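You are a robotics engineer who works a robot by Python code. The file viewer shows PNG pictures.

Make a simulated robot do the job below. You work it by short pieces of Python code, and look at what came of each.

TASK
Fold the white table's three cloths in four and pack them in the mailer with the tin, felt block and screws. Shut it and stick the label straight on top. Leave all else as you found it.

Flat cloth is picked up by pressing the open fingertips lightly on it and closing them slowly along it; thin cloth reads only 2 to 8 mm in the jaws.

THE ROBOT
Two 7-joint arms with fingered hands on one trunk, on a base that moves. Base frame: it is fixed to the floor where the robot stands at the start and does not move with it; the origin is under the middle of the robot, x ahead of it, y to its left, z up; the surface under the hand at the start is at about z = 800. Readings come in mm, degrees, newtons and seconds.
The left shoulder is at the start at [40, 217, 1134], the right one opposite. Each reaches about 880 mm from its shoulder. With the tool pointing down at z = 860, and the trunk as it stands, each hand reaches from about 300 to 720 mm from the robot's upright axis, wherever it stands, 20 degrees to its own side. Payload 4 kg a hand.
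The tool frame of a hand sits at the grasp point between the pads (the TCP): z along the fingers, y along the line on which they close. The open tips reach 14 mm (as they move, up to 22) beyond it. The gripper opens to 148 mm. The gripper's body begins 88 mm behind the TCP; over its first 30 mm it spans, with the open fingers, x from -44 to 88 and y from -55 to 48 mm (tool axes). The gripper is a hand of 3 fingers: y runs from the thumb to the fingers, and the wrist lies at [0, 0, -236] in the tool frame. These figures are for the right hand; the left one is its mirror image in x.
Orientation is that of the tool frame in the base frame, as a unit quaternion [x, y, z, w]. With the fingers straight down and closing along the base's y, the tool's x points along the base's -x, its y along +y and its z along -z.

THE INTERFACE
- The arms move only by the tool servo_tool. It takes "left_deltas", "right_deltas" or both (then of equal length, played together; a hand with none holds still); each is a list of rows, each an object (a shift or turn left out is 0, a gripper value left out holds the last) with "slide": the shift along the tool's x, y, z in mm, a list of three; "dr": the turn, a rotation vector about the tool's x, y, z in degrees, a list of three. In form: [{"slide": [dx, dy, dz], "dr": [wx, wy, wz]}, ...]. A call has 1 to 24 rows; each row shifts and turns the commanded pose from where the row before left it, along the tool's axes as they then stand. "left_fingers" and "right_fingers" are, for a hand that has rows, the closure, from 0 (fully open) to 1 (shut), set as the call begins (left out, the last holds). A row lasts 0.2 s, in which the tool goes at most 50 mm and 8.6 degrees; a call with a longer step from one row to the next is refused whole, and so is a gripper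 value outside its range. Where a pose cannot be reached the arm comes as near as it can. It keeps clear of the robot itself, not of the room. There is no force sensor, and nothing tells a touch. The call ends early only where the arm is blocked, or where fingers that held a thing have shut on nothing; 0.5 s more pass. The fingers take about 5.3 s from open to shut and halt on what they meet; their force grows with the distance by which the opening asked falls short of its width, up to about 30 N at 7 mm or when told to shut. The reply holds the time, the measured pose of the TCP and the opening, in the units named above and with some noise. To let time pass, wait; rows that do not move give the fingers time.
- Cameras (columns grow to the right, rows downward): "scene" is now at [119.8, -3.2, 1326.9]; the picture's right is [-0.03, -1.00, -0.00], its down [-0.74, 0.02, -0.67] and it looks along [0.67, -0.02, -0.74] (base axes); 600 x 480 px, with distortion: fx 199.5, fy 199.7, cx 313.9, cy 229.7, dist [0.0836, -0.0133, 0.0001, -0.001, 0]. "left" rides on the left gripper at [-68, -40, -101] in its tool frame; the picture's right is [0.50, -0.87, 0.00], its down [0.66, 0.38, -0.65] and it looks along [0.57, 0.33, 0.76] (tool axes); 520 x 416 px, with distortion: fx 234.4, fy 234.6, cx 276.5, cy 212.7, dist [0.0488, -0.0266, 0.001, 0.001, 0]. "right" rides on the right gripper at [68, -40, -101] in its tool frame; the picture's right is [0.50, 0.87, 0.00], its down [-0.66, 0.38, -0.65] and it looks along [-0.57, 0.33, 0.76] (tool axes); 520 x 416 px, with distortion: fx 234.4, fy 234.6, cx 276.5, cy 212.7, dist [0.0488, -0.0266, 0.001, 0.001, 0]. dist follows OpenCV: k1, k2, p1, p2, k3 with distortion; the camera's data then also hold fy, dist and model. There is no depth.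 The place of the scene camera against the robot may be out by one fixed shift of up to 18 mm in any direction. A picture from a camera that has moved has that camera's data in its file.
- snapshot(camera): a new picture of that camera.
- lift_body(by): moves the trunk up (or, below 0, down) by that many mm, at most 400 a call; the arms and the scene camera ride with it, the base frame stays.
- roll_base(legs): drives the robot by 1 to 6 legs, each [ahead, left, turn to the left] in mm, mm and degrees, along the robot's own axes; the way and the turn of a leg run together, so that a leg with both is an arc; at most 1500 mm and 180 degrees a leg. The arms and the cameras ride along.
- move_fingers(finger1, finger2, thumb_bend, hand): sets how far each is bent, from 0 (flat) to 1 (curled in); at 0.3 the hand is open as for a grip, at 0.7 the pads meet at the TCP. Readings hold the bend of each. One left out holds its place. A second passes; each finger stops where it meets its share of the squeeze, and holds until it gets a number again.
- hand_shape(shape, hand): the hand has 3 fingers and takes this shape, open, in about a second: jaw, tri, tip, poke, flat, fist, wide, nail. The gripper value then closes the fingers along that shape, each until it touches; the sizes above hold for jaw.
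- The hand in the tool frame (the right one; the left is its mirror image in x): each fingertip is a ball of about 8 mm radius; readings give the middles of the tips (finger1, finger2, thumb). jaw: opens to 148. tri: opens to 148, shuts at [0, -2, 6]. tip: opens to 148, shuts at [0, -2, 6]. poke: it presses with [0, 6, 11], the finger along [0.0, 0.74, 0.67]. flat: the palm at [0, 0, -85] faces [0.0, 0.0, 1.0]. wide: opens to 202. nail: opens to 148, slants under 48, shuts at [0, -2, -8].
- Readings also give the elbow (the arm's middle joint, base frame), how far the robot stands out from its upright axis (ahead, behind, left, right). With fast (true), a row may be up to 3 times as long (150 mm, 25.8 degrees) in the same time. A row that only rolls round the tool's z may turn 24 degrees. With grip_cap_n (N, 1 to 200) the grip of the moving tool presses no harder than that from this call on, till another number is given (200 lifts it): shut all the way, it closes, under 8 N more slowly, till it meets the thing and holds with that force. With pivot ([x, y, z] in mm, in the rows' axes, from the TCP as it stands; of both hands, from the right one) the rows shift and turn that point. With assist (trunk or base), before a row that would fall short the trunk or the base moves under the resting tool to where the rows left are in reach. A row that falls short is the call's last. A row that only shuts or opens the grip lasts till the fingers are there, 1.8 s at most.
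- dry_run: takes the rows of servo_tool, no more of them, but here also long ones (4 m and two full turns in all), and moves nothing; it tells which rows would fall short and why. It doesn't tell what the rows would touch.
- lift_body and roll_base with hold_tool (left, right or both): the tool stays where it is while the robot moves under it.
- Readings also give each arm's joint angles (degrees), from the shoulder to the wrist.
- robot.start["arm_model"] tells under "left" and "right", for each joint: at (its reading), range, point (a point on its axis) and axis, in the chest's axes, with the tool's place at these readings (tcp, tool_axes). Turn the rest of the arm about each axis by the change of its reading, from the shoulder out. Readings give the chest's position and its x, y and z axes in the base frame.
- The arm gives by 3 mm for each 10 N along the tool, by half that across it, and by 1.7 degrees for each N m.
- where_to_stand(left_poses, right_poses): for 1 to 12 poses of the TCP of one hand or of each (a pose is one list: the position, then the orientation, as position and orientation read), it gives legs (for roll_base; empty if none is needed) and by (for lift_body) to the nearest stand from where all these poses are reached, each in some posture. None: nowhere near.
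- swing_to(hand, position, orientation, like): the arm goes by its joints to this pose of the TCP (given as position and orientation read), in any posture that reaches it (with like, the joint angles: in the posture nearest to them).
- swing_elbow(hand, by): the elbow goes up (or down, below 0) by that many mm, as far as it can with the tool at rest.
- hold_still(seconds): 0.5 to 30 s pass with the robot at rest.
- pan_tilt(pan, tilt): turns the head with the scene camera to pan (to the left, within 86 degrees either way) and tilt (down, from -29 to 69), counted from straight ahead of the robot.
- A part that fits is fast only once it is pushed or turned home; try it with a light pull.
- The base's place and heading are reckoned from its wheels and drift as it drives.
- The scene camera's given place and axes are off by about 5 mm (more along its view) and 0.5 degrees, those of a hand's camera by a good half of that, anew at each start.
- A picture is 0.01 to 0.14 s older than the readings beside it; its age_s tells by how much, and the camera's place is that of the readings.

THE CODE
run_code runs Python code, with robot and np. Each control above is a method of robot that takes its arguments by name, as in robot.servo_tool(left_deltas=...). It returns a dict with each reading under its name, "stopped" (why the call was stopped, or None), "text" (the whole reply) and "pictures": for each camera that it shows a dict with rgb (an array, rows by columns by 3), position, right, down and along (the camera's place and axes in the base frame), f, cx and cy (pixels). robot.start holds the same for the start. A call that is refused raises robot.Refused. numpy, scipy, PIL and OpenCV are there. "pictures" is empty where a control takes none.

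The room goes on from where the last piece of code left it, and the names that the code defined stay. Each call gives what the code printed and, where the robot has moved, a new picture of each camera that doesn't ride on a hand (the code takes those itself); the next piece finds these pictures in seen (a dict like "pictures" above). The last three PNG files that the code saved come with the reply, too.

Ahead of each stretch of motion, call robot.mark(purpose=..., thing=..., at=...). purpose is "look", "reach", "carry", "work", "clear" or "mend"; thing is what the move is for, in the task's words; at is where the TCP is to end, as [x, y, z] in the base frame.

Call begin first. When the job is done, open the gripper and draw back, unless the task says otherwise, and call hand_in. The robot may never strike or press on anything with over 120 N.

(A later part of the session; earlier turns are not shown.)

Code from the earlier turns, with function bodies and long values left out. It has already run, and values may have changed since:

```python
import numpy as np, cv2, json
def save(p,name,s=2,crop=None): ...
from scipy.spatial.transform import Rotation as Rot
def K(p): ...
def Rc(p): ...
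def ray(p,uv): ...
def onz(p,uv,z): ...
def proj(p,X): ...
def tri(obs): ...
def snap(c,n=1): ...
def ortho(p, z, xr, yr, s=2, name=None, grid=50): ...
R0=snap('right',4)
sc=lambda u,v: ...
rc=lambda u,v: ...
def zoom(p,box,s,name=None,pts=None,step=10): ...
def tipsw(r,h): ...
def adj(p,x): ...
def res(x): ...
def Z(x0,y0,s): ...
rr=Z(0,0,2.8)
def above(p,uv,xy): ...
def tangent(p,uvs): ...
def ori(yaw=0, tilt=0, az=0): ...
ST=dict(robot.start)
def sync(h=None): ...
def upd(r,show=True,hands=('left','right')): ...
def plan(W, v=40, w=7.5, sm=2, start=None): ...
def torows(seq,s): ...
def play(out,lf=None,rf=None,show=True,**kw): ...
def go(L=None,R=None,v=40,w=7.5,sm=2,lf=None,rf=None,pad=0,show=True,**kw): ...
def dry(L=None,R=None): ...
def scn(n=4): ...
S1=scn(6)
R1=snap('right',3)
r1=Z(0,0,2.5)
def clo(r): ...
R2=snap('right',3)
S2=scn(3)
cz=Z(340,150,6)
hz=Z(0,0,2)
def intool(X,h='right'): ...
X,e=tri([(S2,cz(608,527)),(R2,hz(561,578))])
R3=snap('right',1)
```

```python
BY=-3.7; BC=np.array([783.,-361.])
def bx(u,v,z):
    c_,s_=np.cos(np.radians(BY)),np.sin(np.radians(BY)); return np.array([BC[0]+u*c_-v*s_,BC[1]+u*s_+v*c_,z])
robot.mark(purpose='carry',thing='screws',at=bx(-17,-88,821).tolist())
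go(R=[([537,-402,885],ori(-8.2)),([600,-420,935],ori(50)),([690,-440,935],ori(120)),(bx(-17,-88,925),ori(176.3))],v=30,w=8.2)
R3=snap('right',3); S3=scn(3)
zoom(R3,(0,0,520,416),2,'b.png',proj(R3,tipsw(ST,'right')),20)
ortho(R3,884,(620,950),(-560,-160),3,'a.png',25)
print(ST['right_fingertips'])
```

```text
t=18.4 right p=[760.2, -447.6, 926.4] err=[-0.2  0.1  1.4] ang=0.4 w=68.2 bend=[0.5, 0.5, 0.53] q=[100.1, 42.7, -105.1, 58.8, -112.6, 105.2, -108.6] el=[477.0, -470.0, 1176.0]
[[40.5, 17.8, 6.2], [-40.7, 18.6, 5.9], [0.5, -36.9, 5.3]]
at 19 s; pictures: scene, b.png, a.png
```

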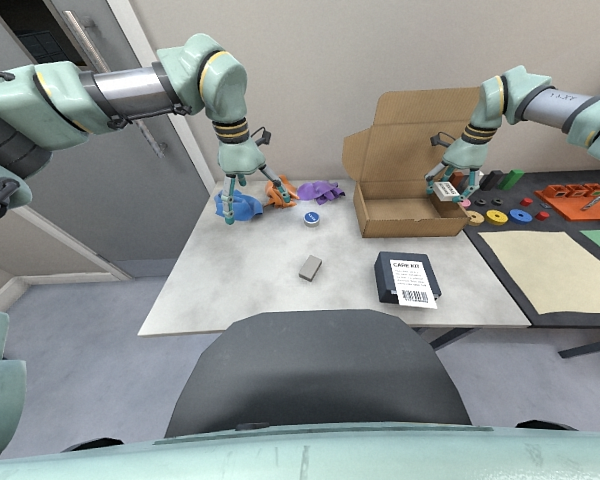

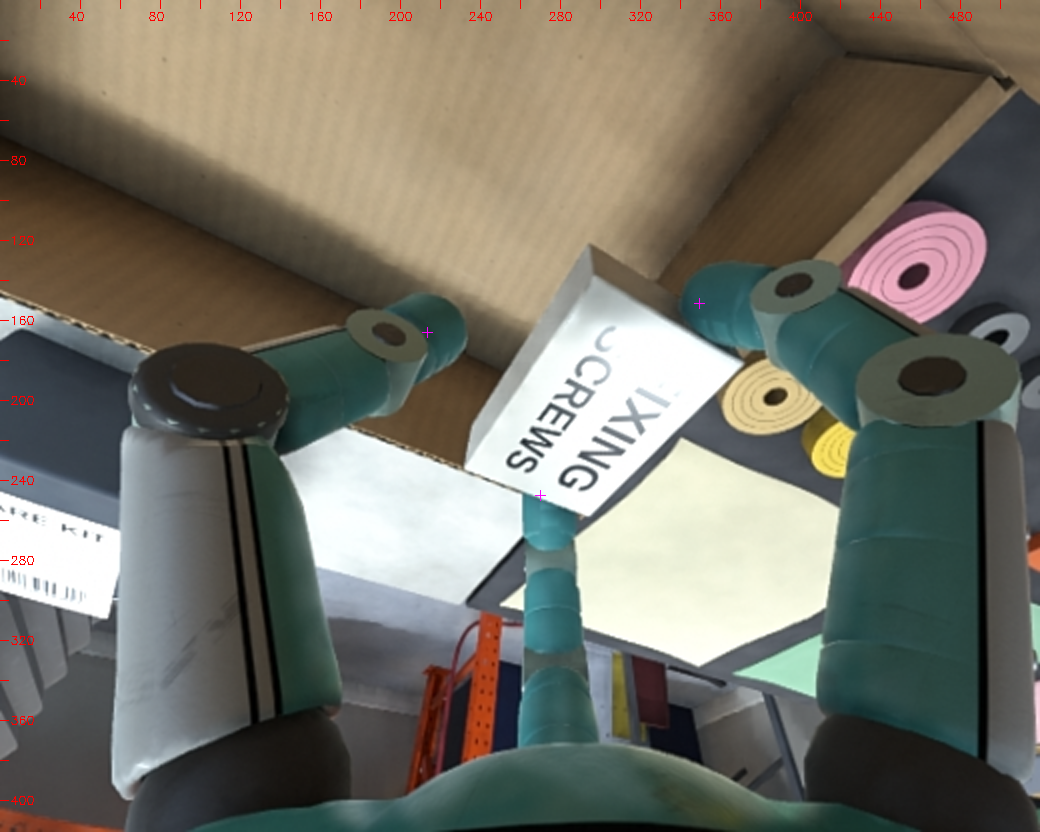

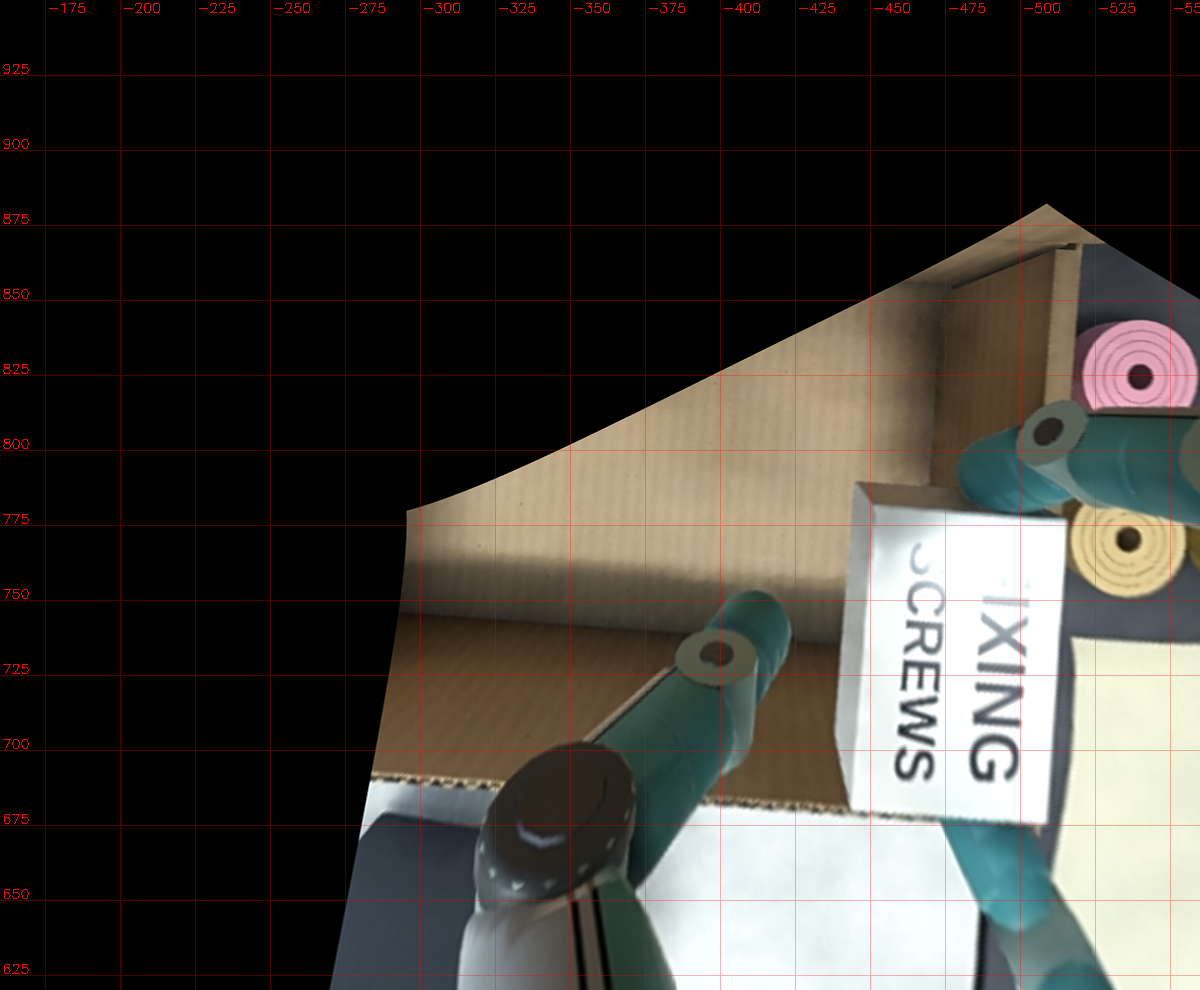

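```python
go(R=[(bx(-17,-88,850),None),(bx(-17,-88,820),None)],v=[35,18])
robot.mark(purpose='clear',thing='screws',at=bx(-17,-80,925).tolist())
go(R=[(None,None)],sm=0,rf=clo(54),grip_cap_n=12)
print(ST['right_fingertips'])
R4=snap('right',1)
zoom(R4,(0,0,520,416),2,'b.png',proj(R4,tipsw(ST,'right')),20)
print('tin',onz(S2,[(312.0,216.8)],823))
ortho(S3,823,(500,900),(-150,100),3,'a.png',25)
```

```text
t=23.2 right p=[759.9, -447.3, 822.3] err=[-0.5  0.4  2.3] ang=0.3 w=68.2 bend=[0.5, 0.5, 0.53] q=[88.1, 42.6, -102.0, 58.0, -111.8, 92.6, -102.8] el=[481.0, -469.0, 1117.0]
t=24.1 right p=[759.8, -447.2, 822.5] err=[-0.6  0.5  2.5] ang=0.3 w=91.7 bend=[0.45, 0.45, 0.45] q=[88.1, 42.6, -102.0, 58.0, -111.8, 92.7, -102.9] el=[481.0, -469.0, 1117.0]
[[46.9, 26.2, 6.8], [-47.0, 26.9, 6.0], [-0.5, -54.5, 6.5]]
tin [[790.3 -49.8 823. ]]
at 24 s; pictures: scene, b.png, a.png
```

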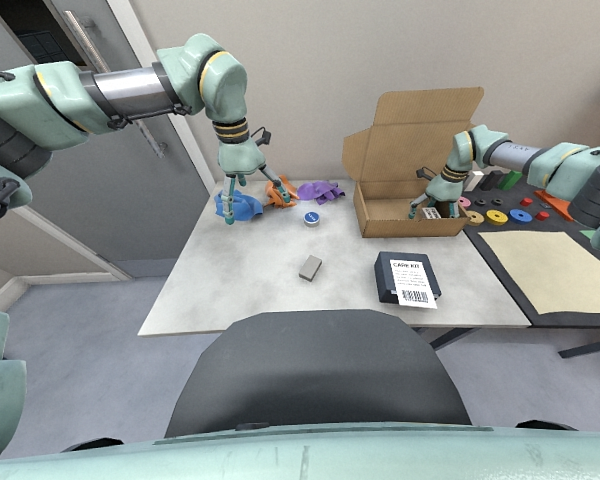

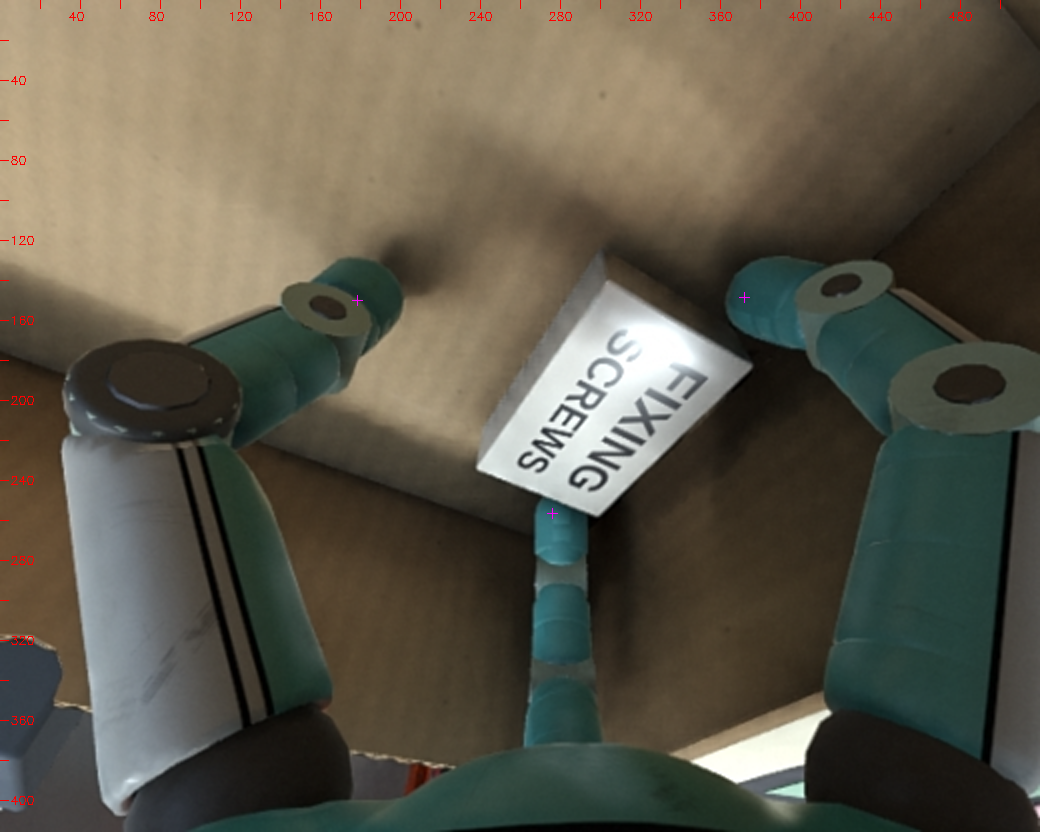

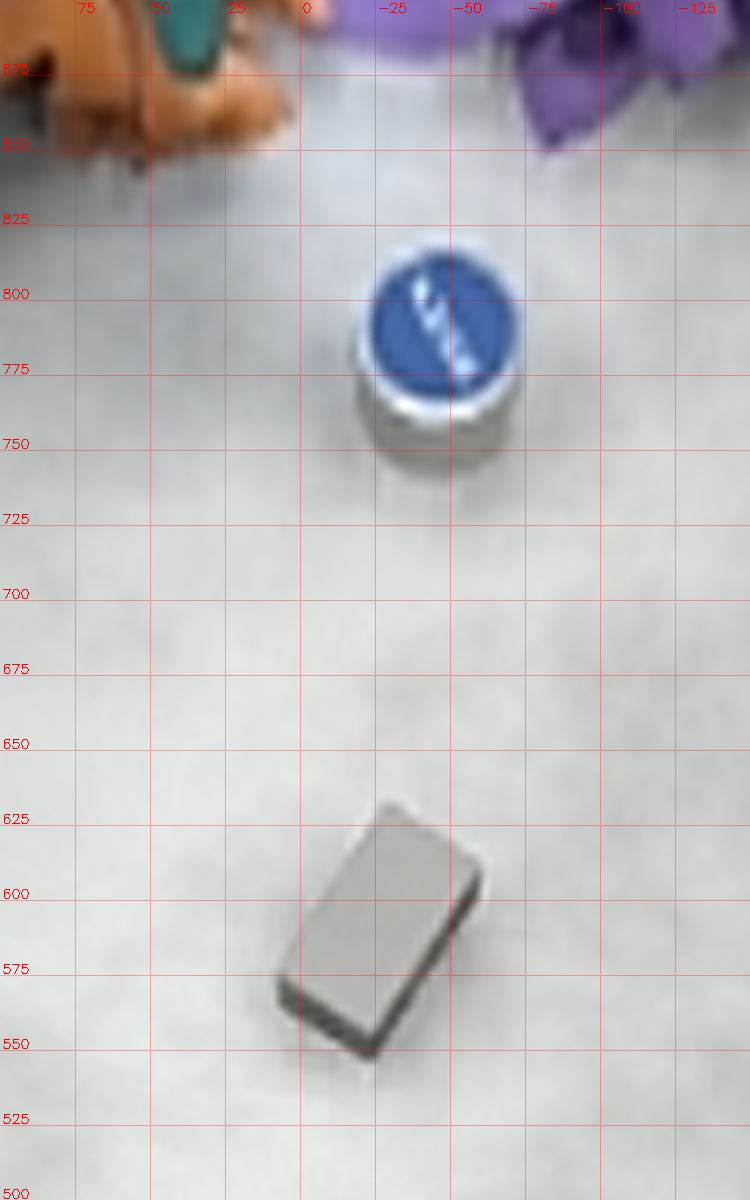

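```python
go(R=[(bx(-17,-86,880),None),(bx(-20,-70,925),None)],v=40,sm=1,show=False)
robot.mark(purpose='reach',thing='felt block',at=[603,-9,818])
go(L=[([715,190,990],ori(50)),([730,225,985],ori(120)),([745,225,965],ori(195))],
   R=[([700,-270,935],ori(166)),([630,-110,925],ori(155)),([603,-9,880],ori(147))],v=35,w=8.3,rf=clo(58),lf=clo(60))
R4=snap('right',3); L4=snap('left',4); S4=scn(4)
ortho(R4,821,(500,700),(-130,70),4,'a.png',25)
zoom(L4,(0,0,520,416),2.5,'b.png',None,20)
```

```text
t=32.6 left p=[744.7, 225.4, 965.8] err=[-0.3  0.4  0.8] ang=0.3 w=102.2 bend=[0.42, 0.42, 0.43] q=[88.0, 42.1, -73.8, 88.2, -140.4, 132.2, 106.0] el=[542.0, 410.0, 1135.0]
t=32.6 right p=[602.3, -8.7, 881.3] err=[-0.7  0.3  1.3] ang=0.1 w=97.3 bend=[0.43, 0.43, 0.44] q=[87.8, 10.7, -90.5, 105.0, -127.5, 109.0, -1.7] el=[569.0, -288.0, 1123.0]
at 33 s; pictures: scene, a.png, b.png
```

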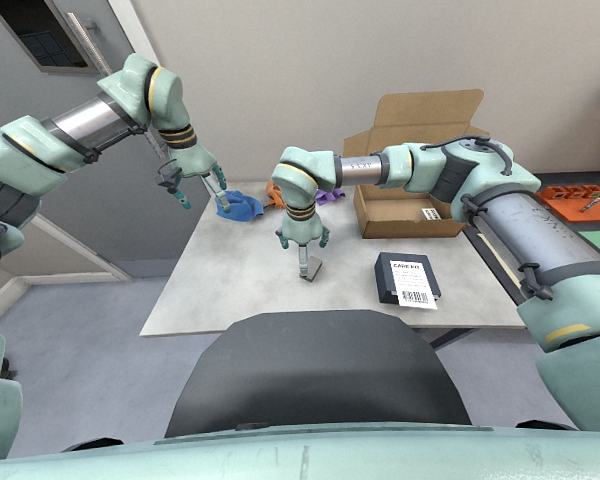

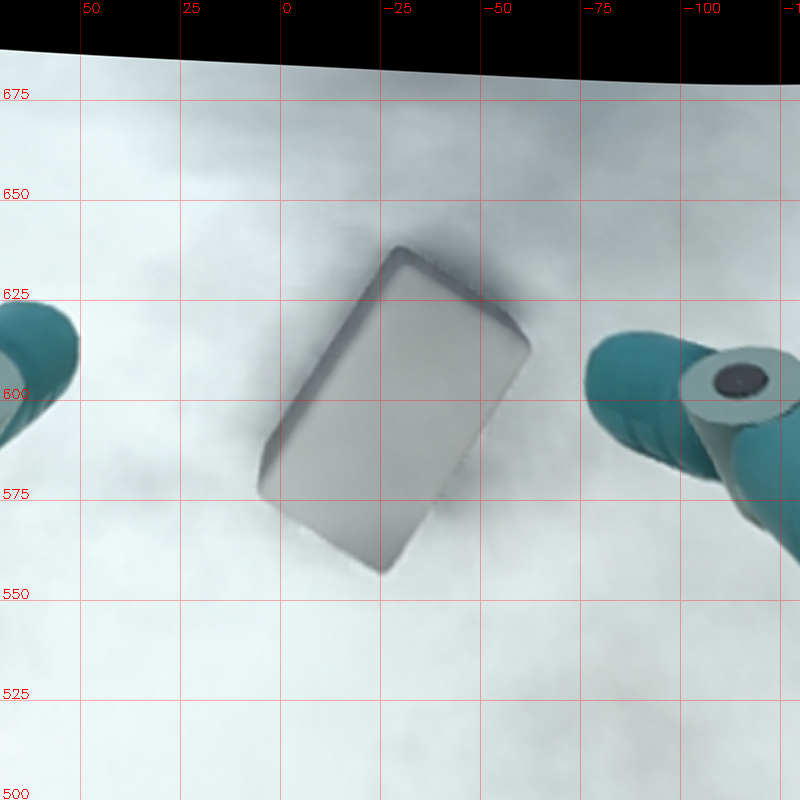

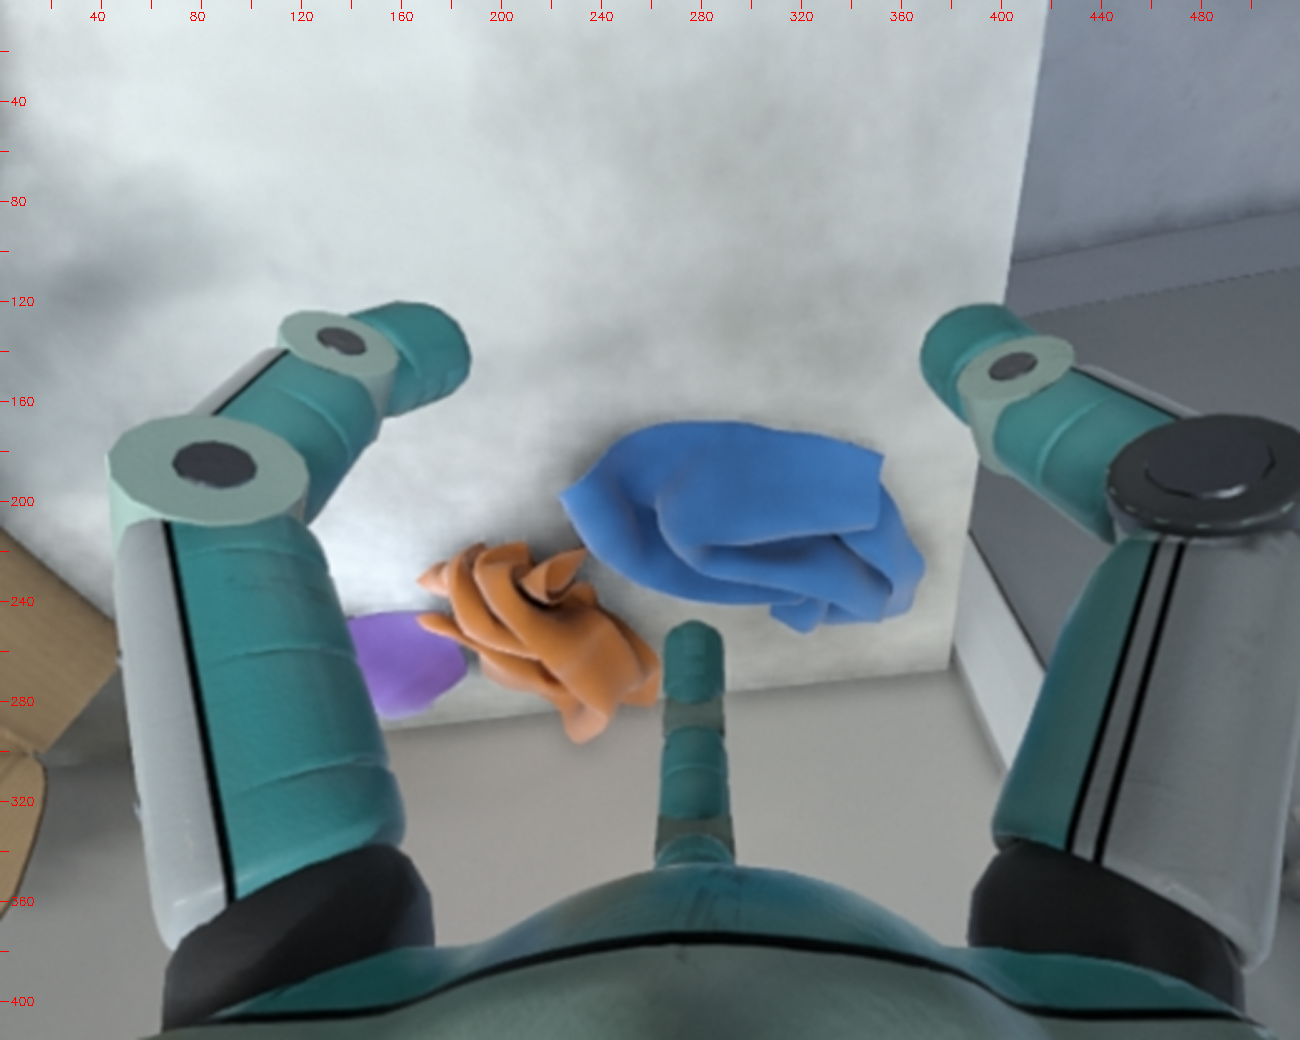

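```python
go(R=[([605,-11.5,817.5],ori(147.2))],v=28,show=False)
go(R=[(None,None)],sm=0,rf=clo(38),grip_cap_n=10)
print(ST['right_fingertips'])
robot.mark(purpose='carry',thing='felt block',at=bx(-17,-91,841).tolist())
go(R=[([610,-25,900],None),([660,-170,935],ori(158)),([745,-390,935],ori(174)),(bx(-17,-91,905),ori(176.3))],v=40)
R5=snap('right',3)
zoom(R5,(0,0,520,416),2,'b.png',proj(R5,tipsw(ST,'right')),20)
ortho(R5,822,(660,900),(-540,-300),4,'a.png',25)
```

```text
t=39.1 right p=[603.6, -11.3, 818.5] err=[-1.4  0.2  1. ] ang=0.1 w=67.5 bend=[0.5, 0.51, 0.53] q=[81.7, 10.9, -94.6, 103.2, -132.1, 103.7, -0.4] el=[565.0, -289.0, 1082.0]
[[40.9, 17.8, 6.0], [-39.5, 18.1, 5.3], [0.4, -36.3, 4.1]]
t=42.9 right p=[759.9, -451.1, 906.3] err=[-0.3 -0.4  1.3] ang=0.3 w=67.5 bend=[0.5, 0.51, 0.53] q=[97.6, 43.2, -105.4, 58.9, -111.2, 101.1, -107.3] el=[476.0, -473.0, 1168.0]
at 43 s; pictures: scene, b.png, a.png
```

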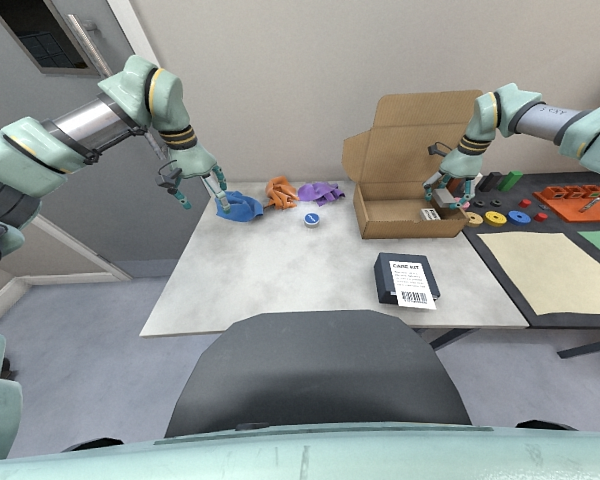

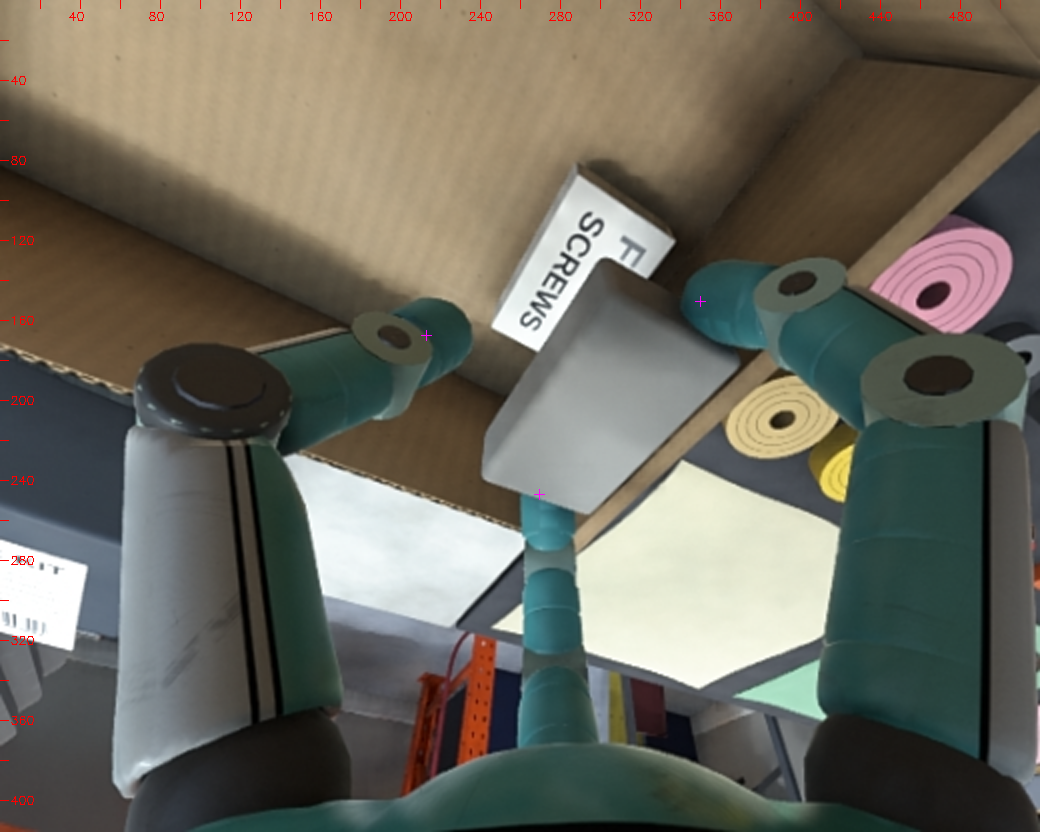

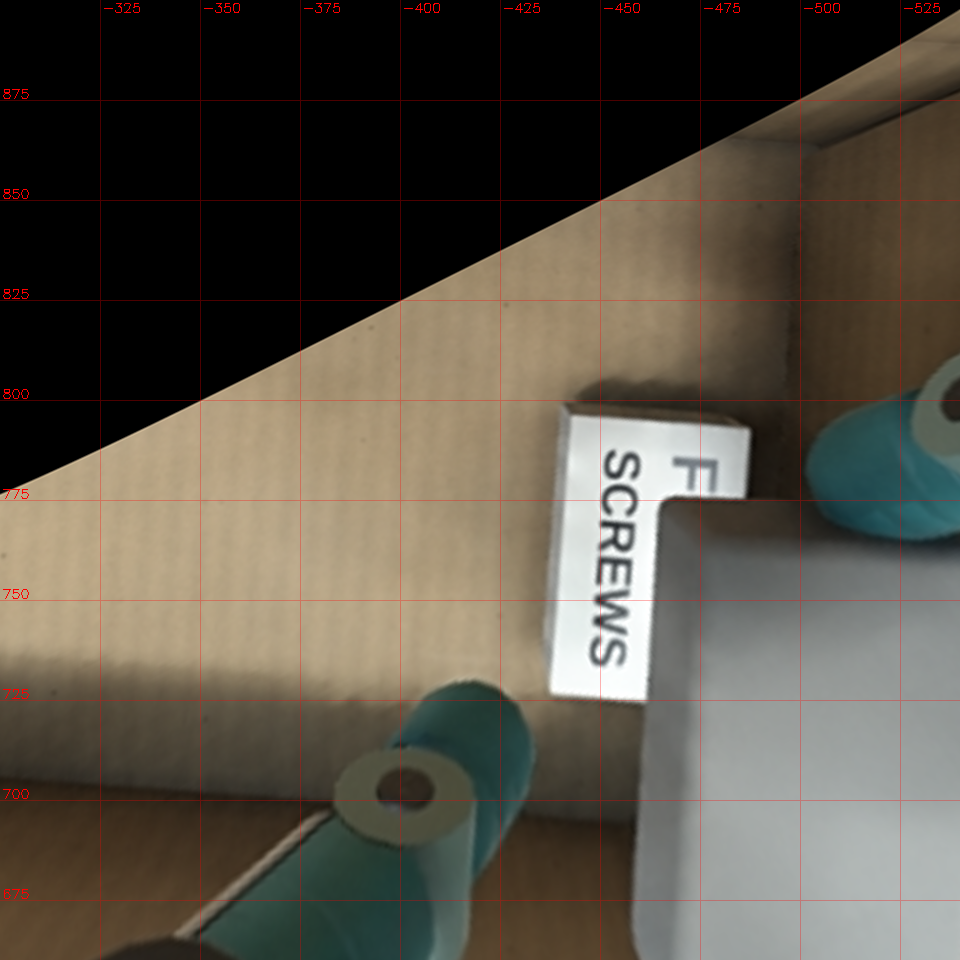

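```python
go(R=[(bx(-17,-84,862),None),(bx(-17,-84,839),None)],v=[30,15])
robot.mark(purpose='clear',thing='felt block',at=bx(-17,-80,925).tolist())
go(R=[(None,None)],sm=0,rf=clo(53),grip_cap_n=12)
R5=snap('right',1)
zoom(R5,(0,0,520,416),2,'b.png',proj(R5,tipsw(ST,'right')),20)
dry(R=[(bx(-17,-80,925),None),([789,-47,925],ori(90)),([789,-47,818],ori(90)),([789,-47,925],ori(90)),(bx(46,-68,925),ori(26)),(bx(46,-68,821),ori(26))]);
```

```text
t=46.6 right p=[760.9, -444.0, 840.5] err=[ 0.3 -0.3  1.5] ang=0.3 w=67.5 bend=[0.5, 0.51, 0.53] q=[90.0, 42.3, -103.5, 58.2, -110.8, 93.5, -103.2] el=[482.0, -468.0, 1131.0]
t=48.1 right p=[760.5, -443.5, 840.3] err=[-0.1  0.2  1.3] ang=0.3 w=89.9 bend=[0.46, 0.46, 0.46] q=[90.0, 42.4, -103.5, 58.6, -110.8, 93.5, -103.0] el=[481.0, -469.0, 1132.0]
right hand would fall short: row 5, 6 (row 5: the arm is stretched; short by 4.0 mm and 1.0 degrees; no clear posture reaches the last pose from here; it does with the base 100.0 mm ahead and 0.0 to the left; it does with the tool turned by [-5.0, -14.0, 0.0] degrees about the base axes; with assist the robot looks for a place from which the rows are in reach)
right fingertips at the last pose, as now bent (base frame): [[771.0, -428.0, 816.0], [854.0, -388.0, 816.0], [847.0, -479.0, 816.0]]
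at 48 s; pictures: scene, b.png
```

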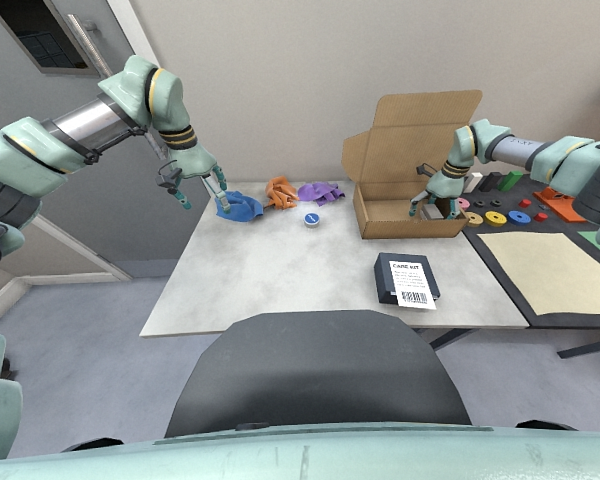

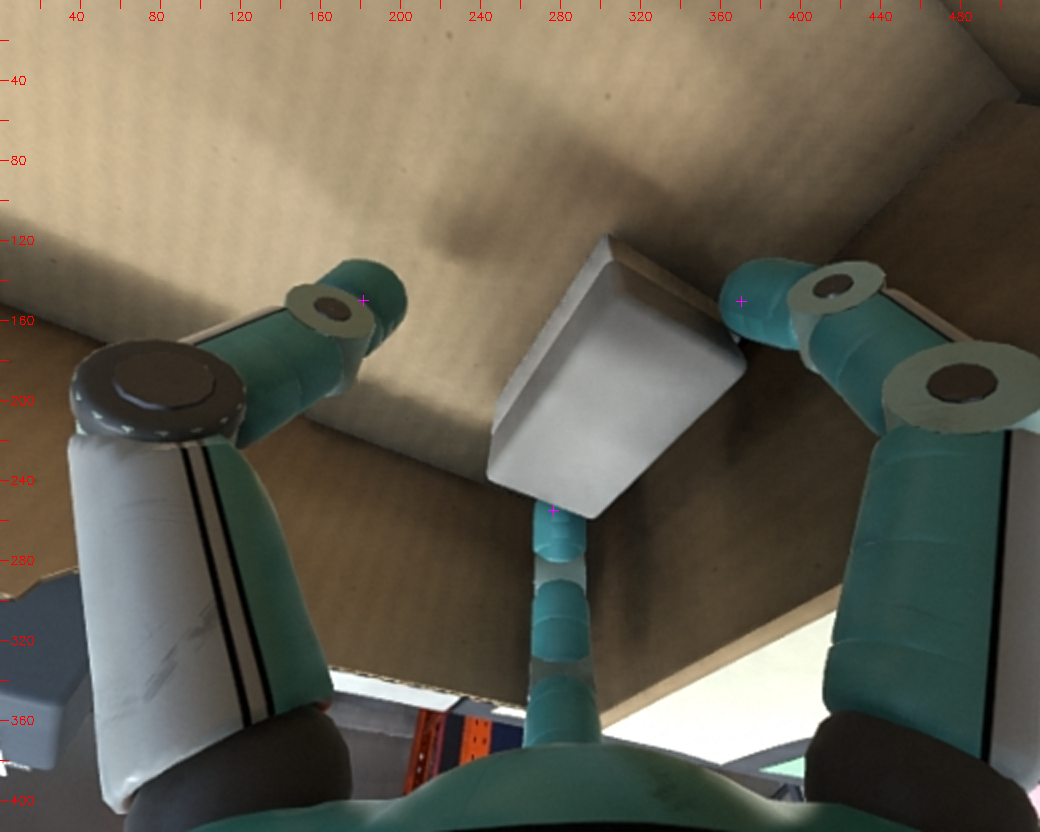

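```python
Rp=ori(26,7,-19); Rg=Rot.from_euler('z',55,degrees=True)*Rp
robot.mark(purpose='reach',thing='tin',at=[788,-47,821])
go(R=[(bx(-17,-82,890),None),(bx(-20,-60,930),ori(172)),([765,-200,940],ori(120,3,20)),([780,-52,915],Rg),([783,-50,878],None)],v=38,w=8.2,rf=clo(50))
R6=snap('right',3); S6=scn(3)
ortho(R6,823,(700,950),(-200,100),4,'a.png',25)
zoom(R6,(0,0,520,416),2.5,'b.png',None,20)
```

```text
t=52.7 right p=[781.9, -49.9, 879.8] err=[-1.1  0.1  1.8] ang=0.4 w=84.0 bend=[0.47, 0.47, 0.47] q=[86.0, 9.3, -86.3, 68.5, -128.8, 101.8, 32.3] el=[570.0, -279.0, 1113.0]
at 53 s; pictures: scene, a.png, b.png
```

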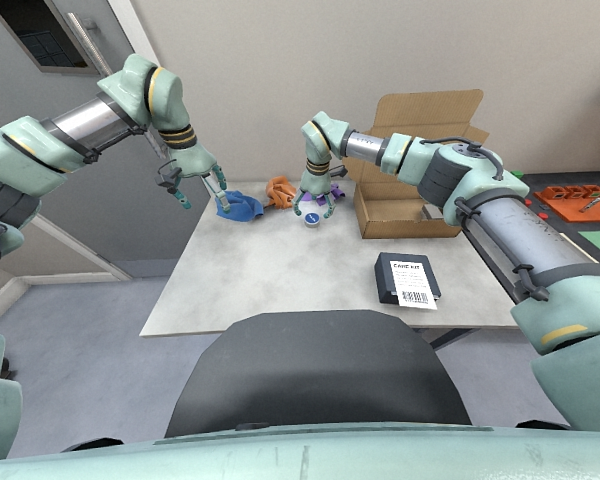

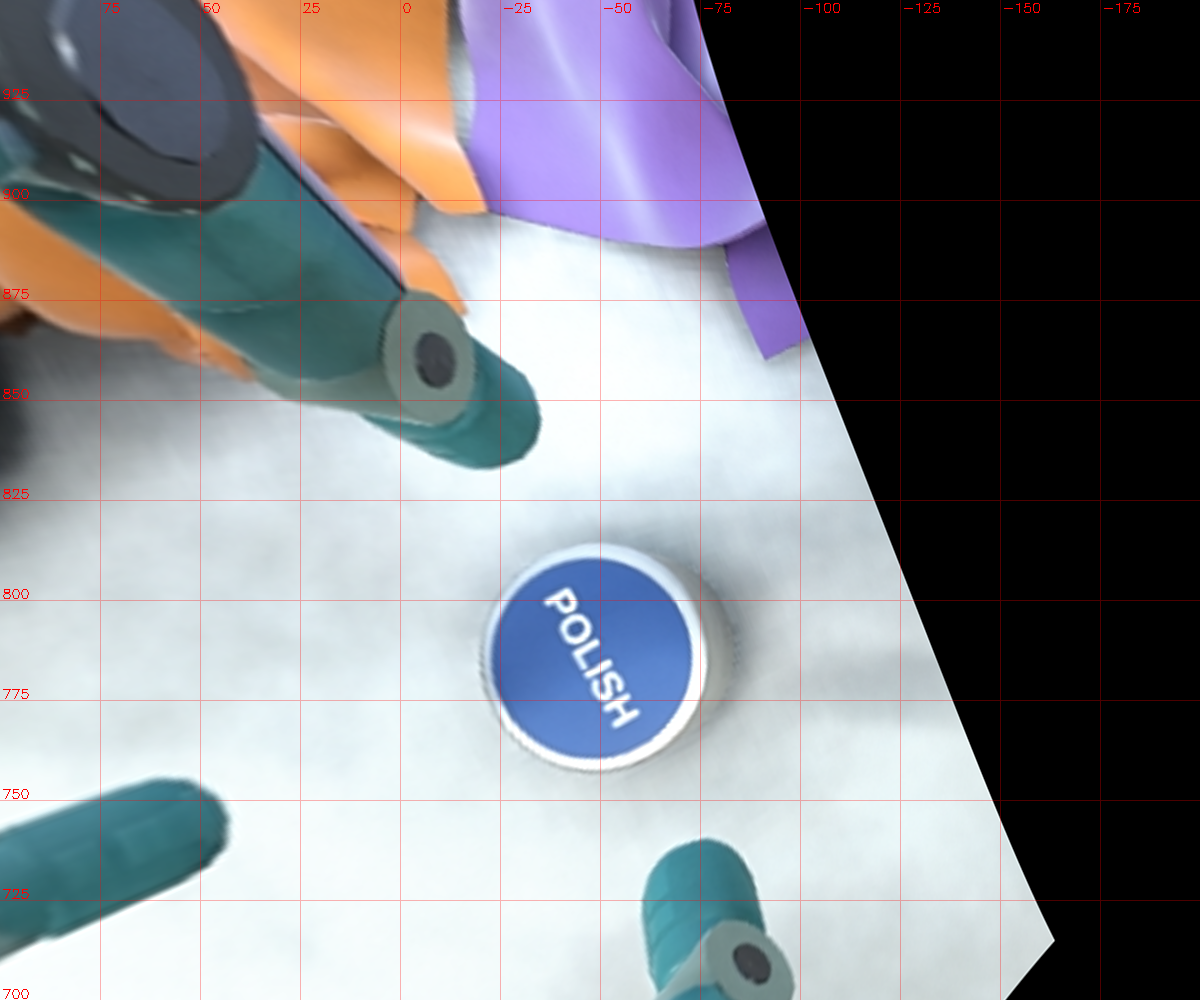

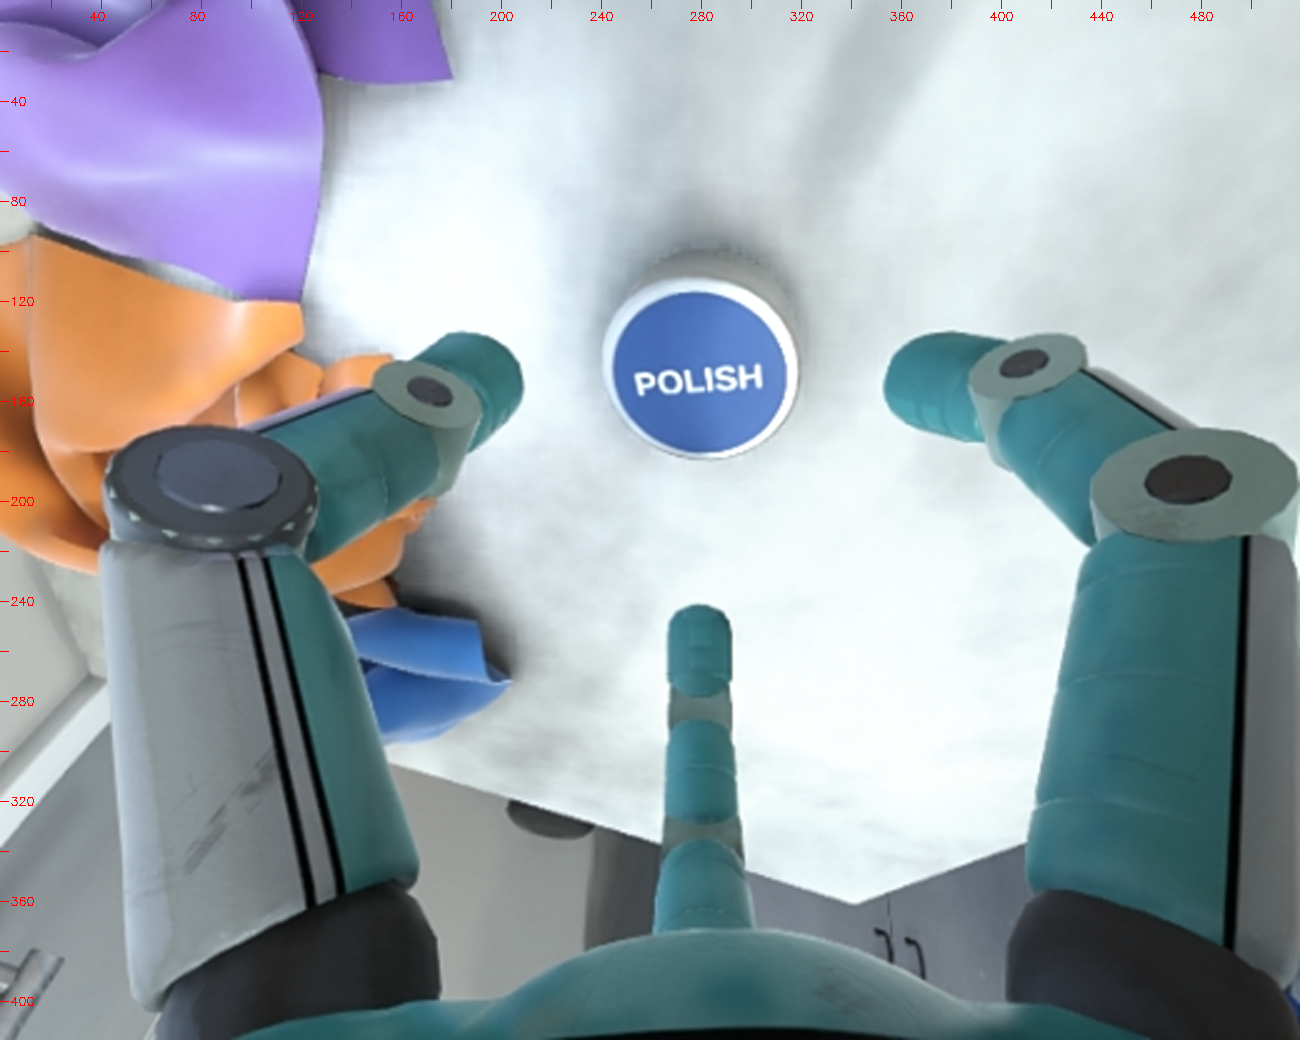

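```python
go(R=[([786.3,-48.3,820],None)],v=28,show=False)
go(R=[(None,None)],sm=0,rf=clo(26),grip_cap_n=12)
print(ST['right_fingertips'])
robot.mark(purpose='carry',thing='tin',at=bx(47,-64,823).tolist())
go(R=[([786,-60,900],None),([790,-170,930],Rot.from_euler('z',35,degrees=True)*Rp),([812,-370,930],Rot.from_euler('z',5,degrees=True)*Rp),(bx(45,-64,905),Rp)],v=40)
R7=snap('right',3)
zoom(R7,(0,0,520,416),2,'b.png',proj(R7,tipsw(ST,'right')),20)
ortho(R7,884,(660,950),(-560,-280),3.5,'a.png',25)
```

```text
t=55.3 right p=[784.9, -47.7, 821.3] err=[-1.4  0.6  1.3] ang=0.4 w=52.8 bend=[0.56, 0.56, 0.56] q=[80.4, 8.0, -87.3, 65.2, -130.5, 96.2, 33.0] el=[567.0, -271.0, 1077.0]
[[28.4, 16.5, 5.4], [-29.5, 16.9, 6.5], [-1.1, -33.8, 6.1]]
t=59.3 right p=[823.6, -427.5, 906.5] err=[-0.2  0.3  1.5] ang=0.2 w=52.8 bend=[0.56, 0.56, 0.56] q=[89.3, 34.8, -85.6, 47.4, -129.1, 104.1, 39.9] el=[512.0, -430.0, 1134.0]
at 59 s; pictures: scene, b.png, a.png
```

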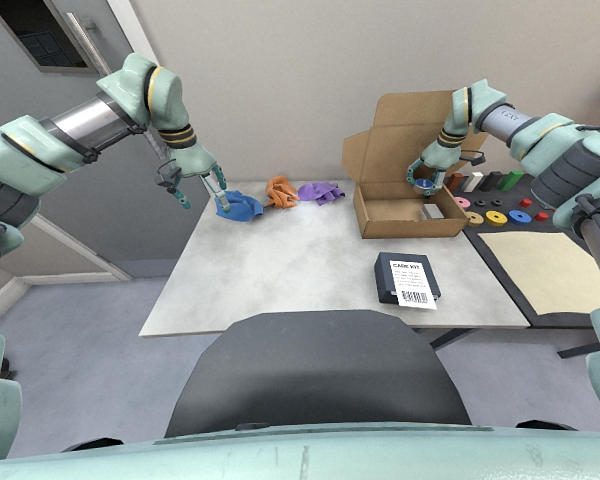

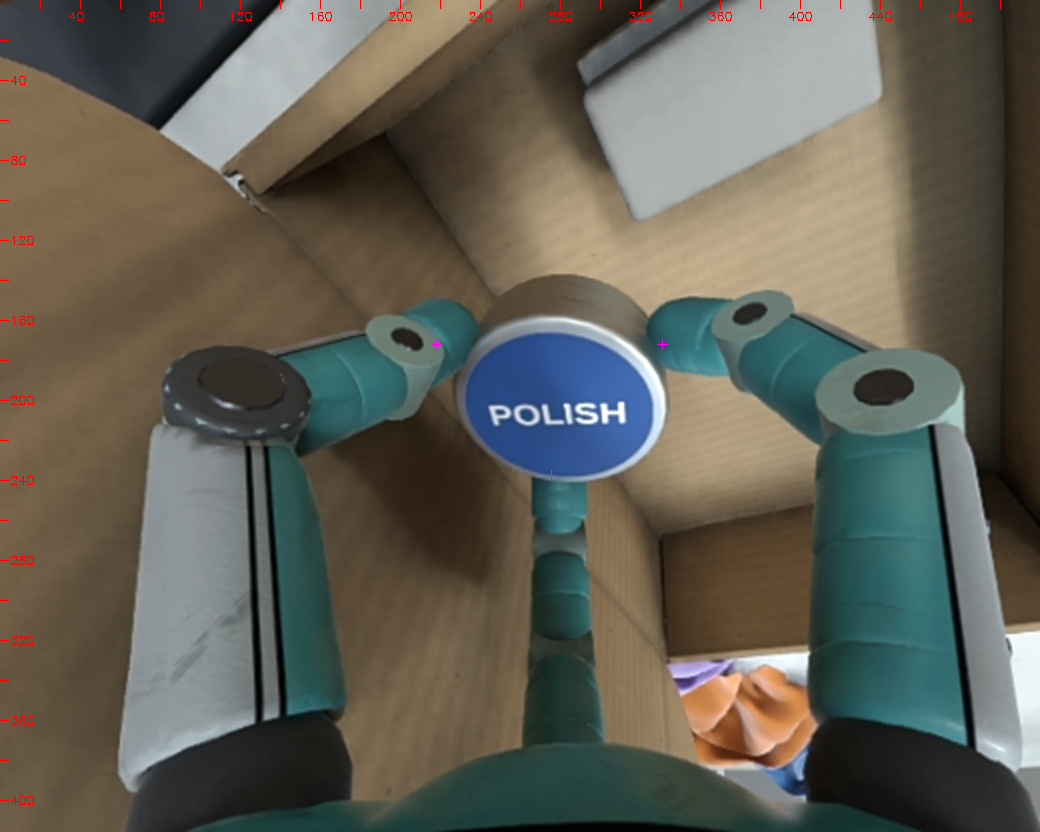

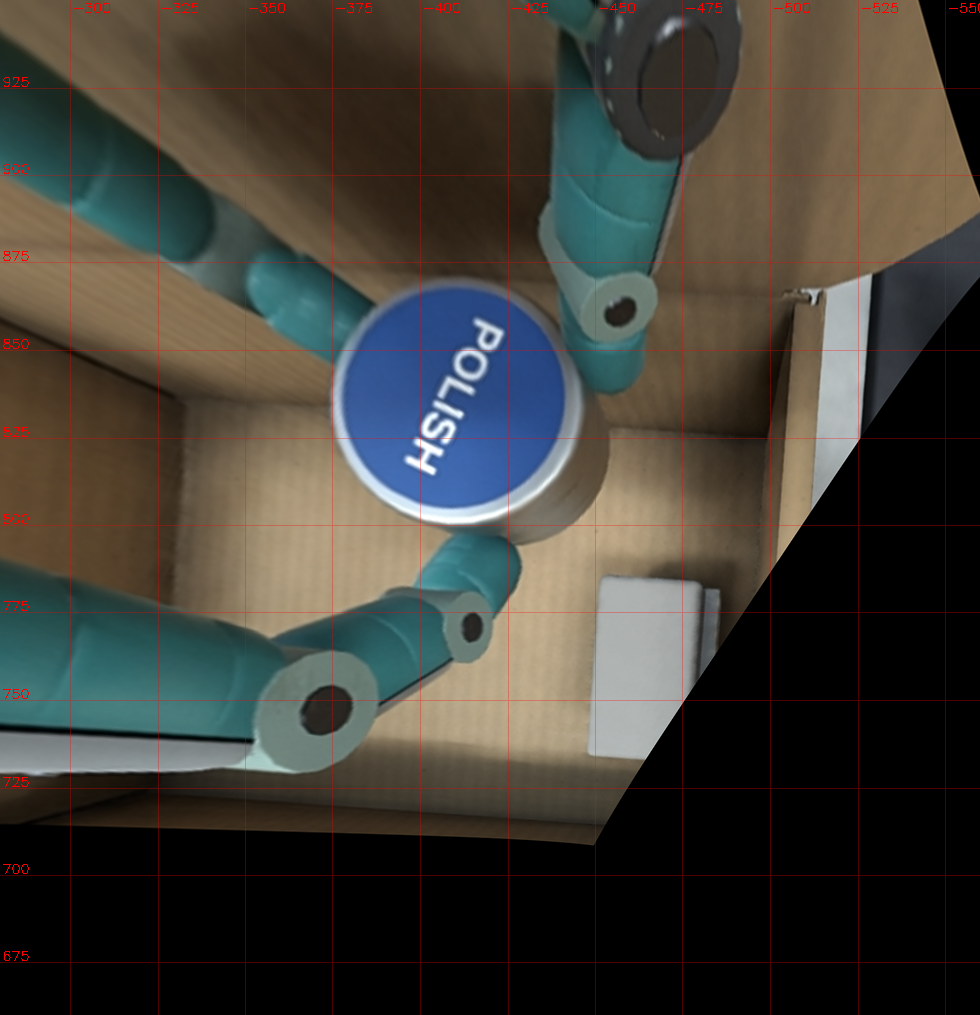

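```python
go(R=[(bx(46,-64,850),None),(bx(46,-64,822),None)],v=[32,16])
robot.mark(purpose='clear',thing='tin',at=bx(35,-58,930).tolist())
go(R=[(None,None)],sm=0,rf=clo(44))
R7=snap('right',1)
zoom(R7,(0,0,520,416),2,'c.png',proj(R7,tipsw(ST,'right')),20)
L5=snap('left',6); S5=scn(6)
zoom(L5,(200,150,390,280),7,'a.png')
zoom(S5,(200,165,360,235),9,'b.png')
```

```text
t=60.8 right p=[825.1, -426.9, 823.9] err=[0.3 0.9 1.9] ang=0.2 w=53.2 bend=[0.56, 0.56, 0.56] q=[80.7, 33.0, -83.2, 43.7, -128.1, 94.6, 42.5] el=[515.0, -419.9, 1087.0]
t=62.1 right p=[825.1, -427.0, 823.4] err=[0.3 0.8 1.4] ang=0.2 w=71.8 bend=[0.51, 0.51, 0.51] q=[80.6, 32.9, -83.2, 43.6, -128.1, 94.5, 42.4] el=[515.0, -419.0, 1087.0]
at 62 s; pictures: scene, c.png, a.png, b.png
```

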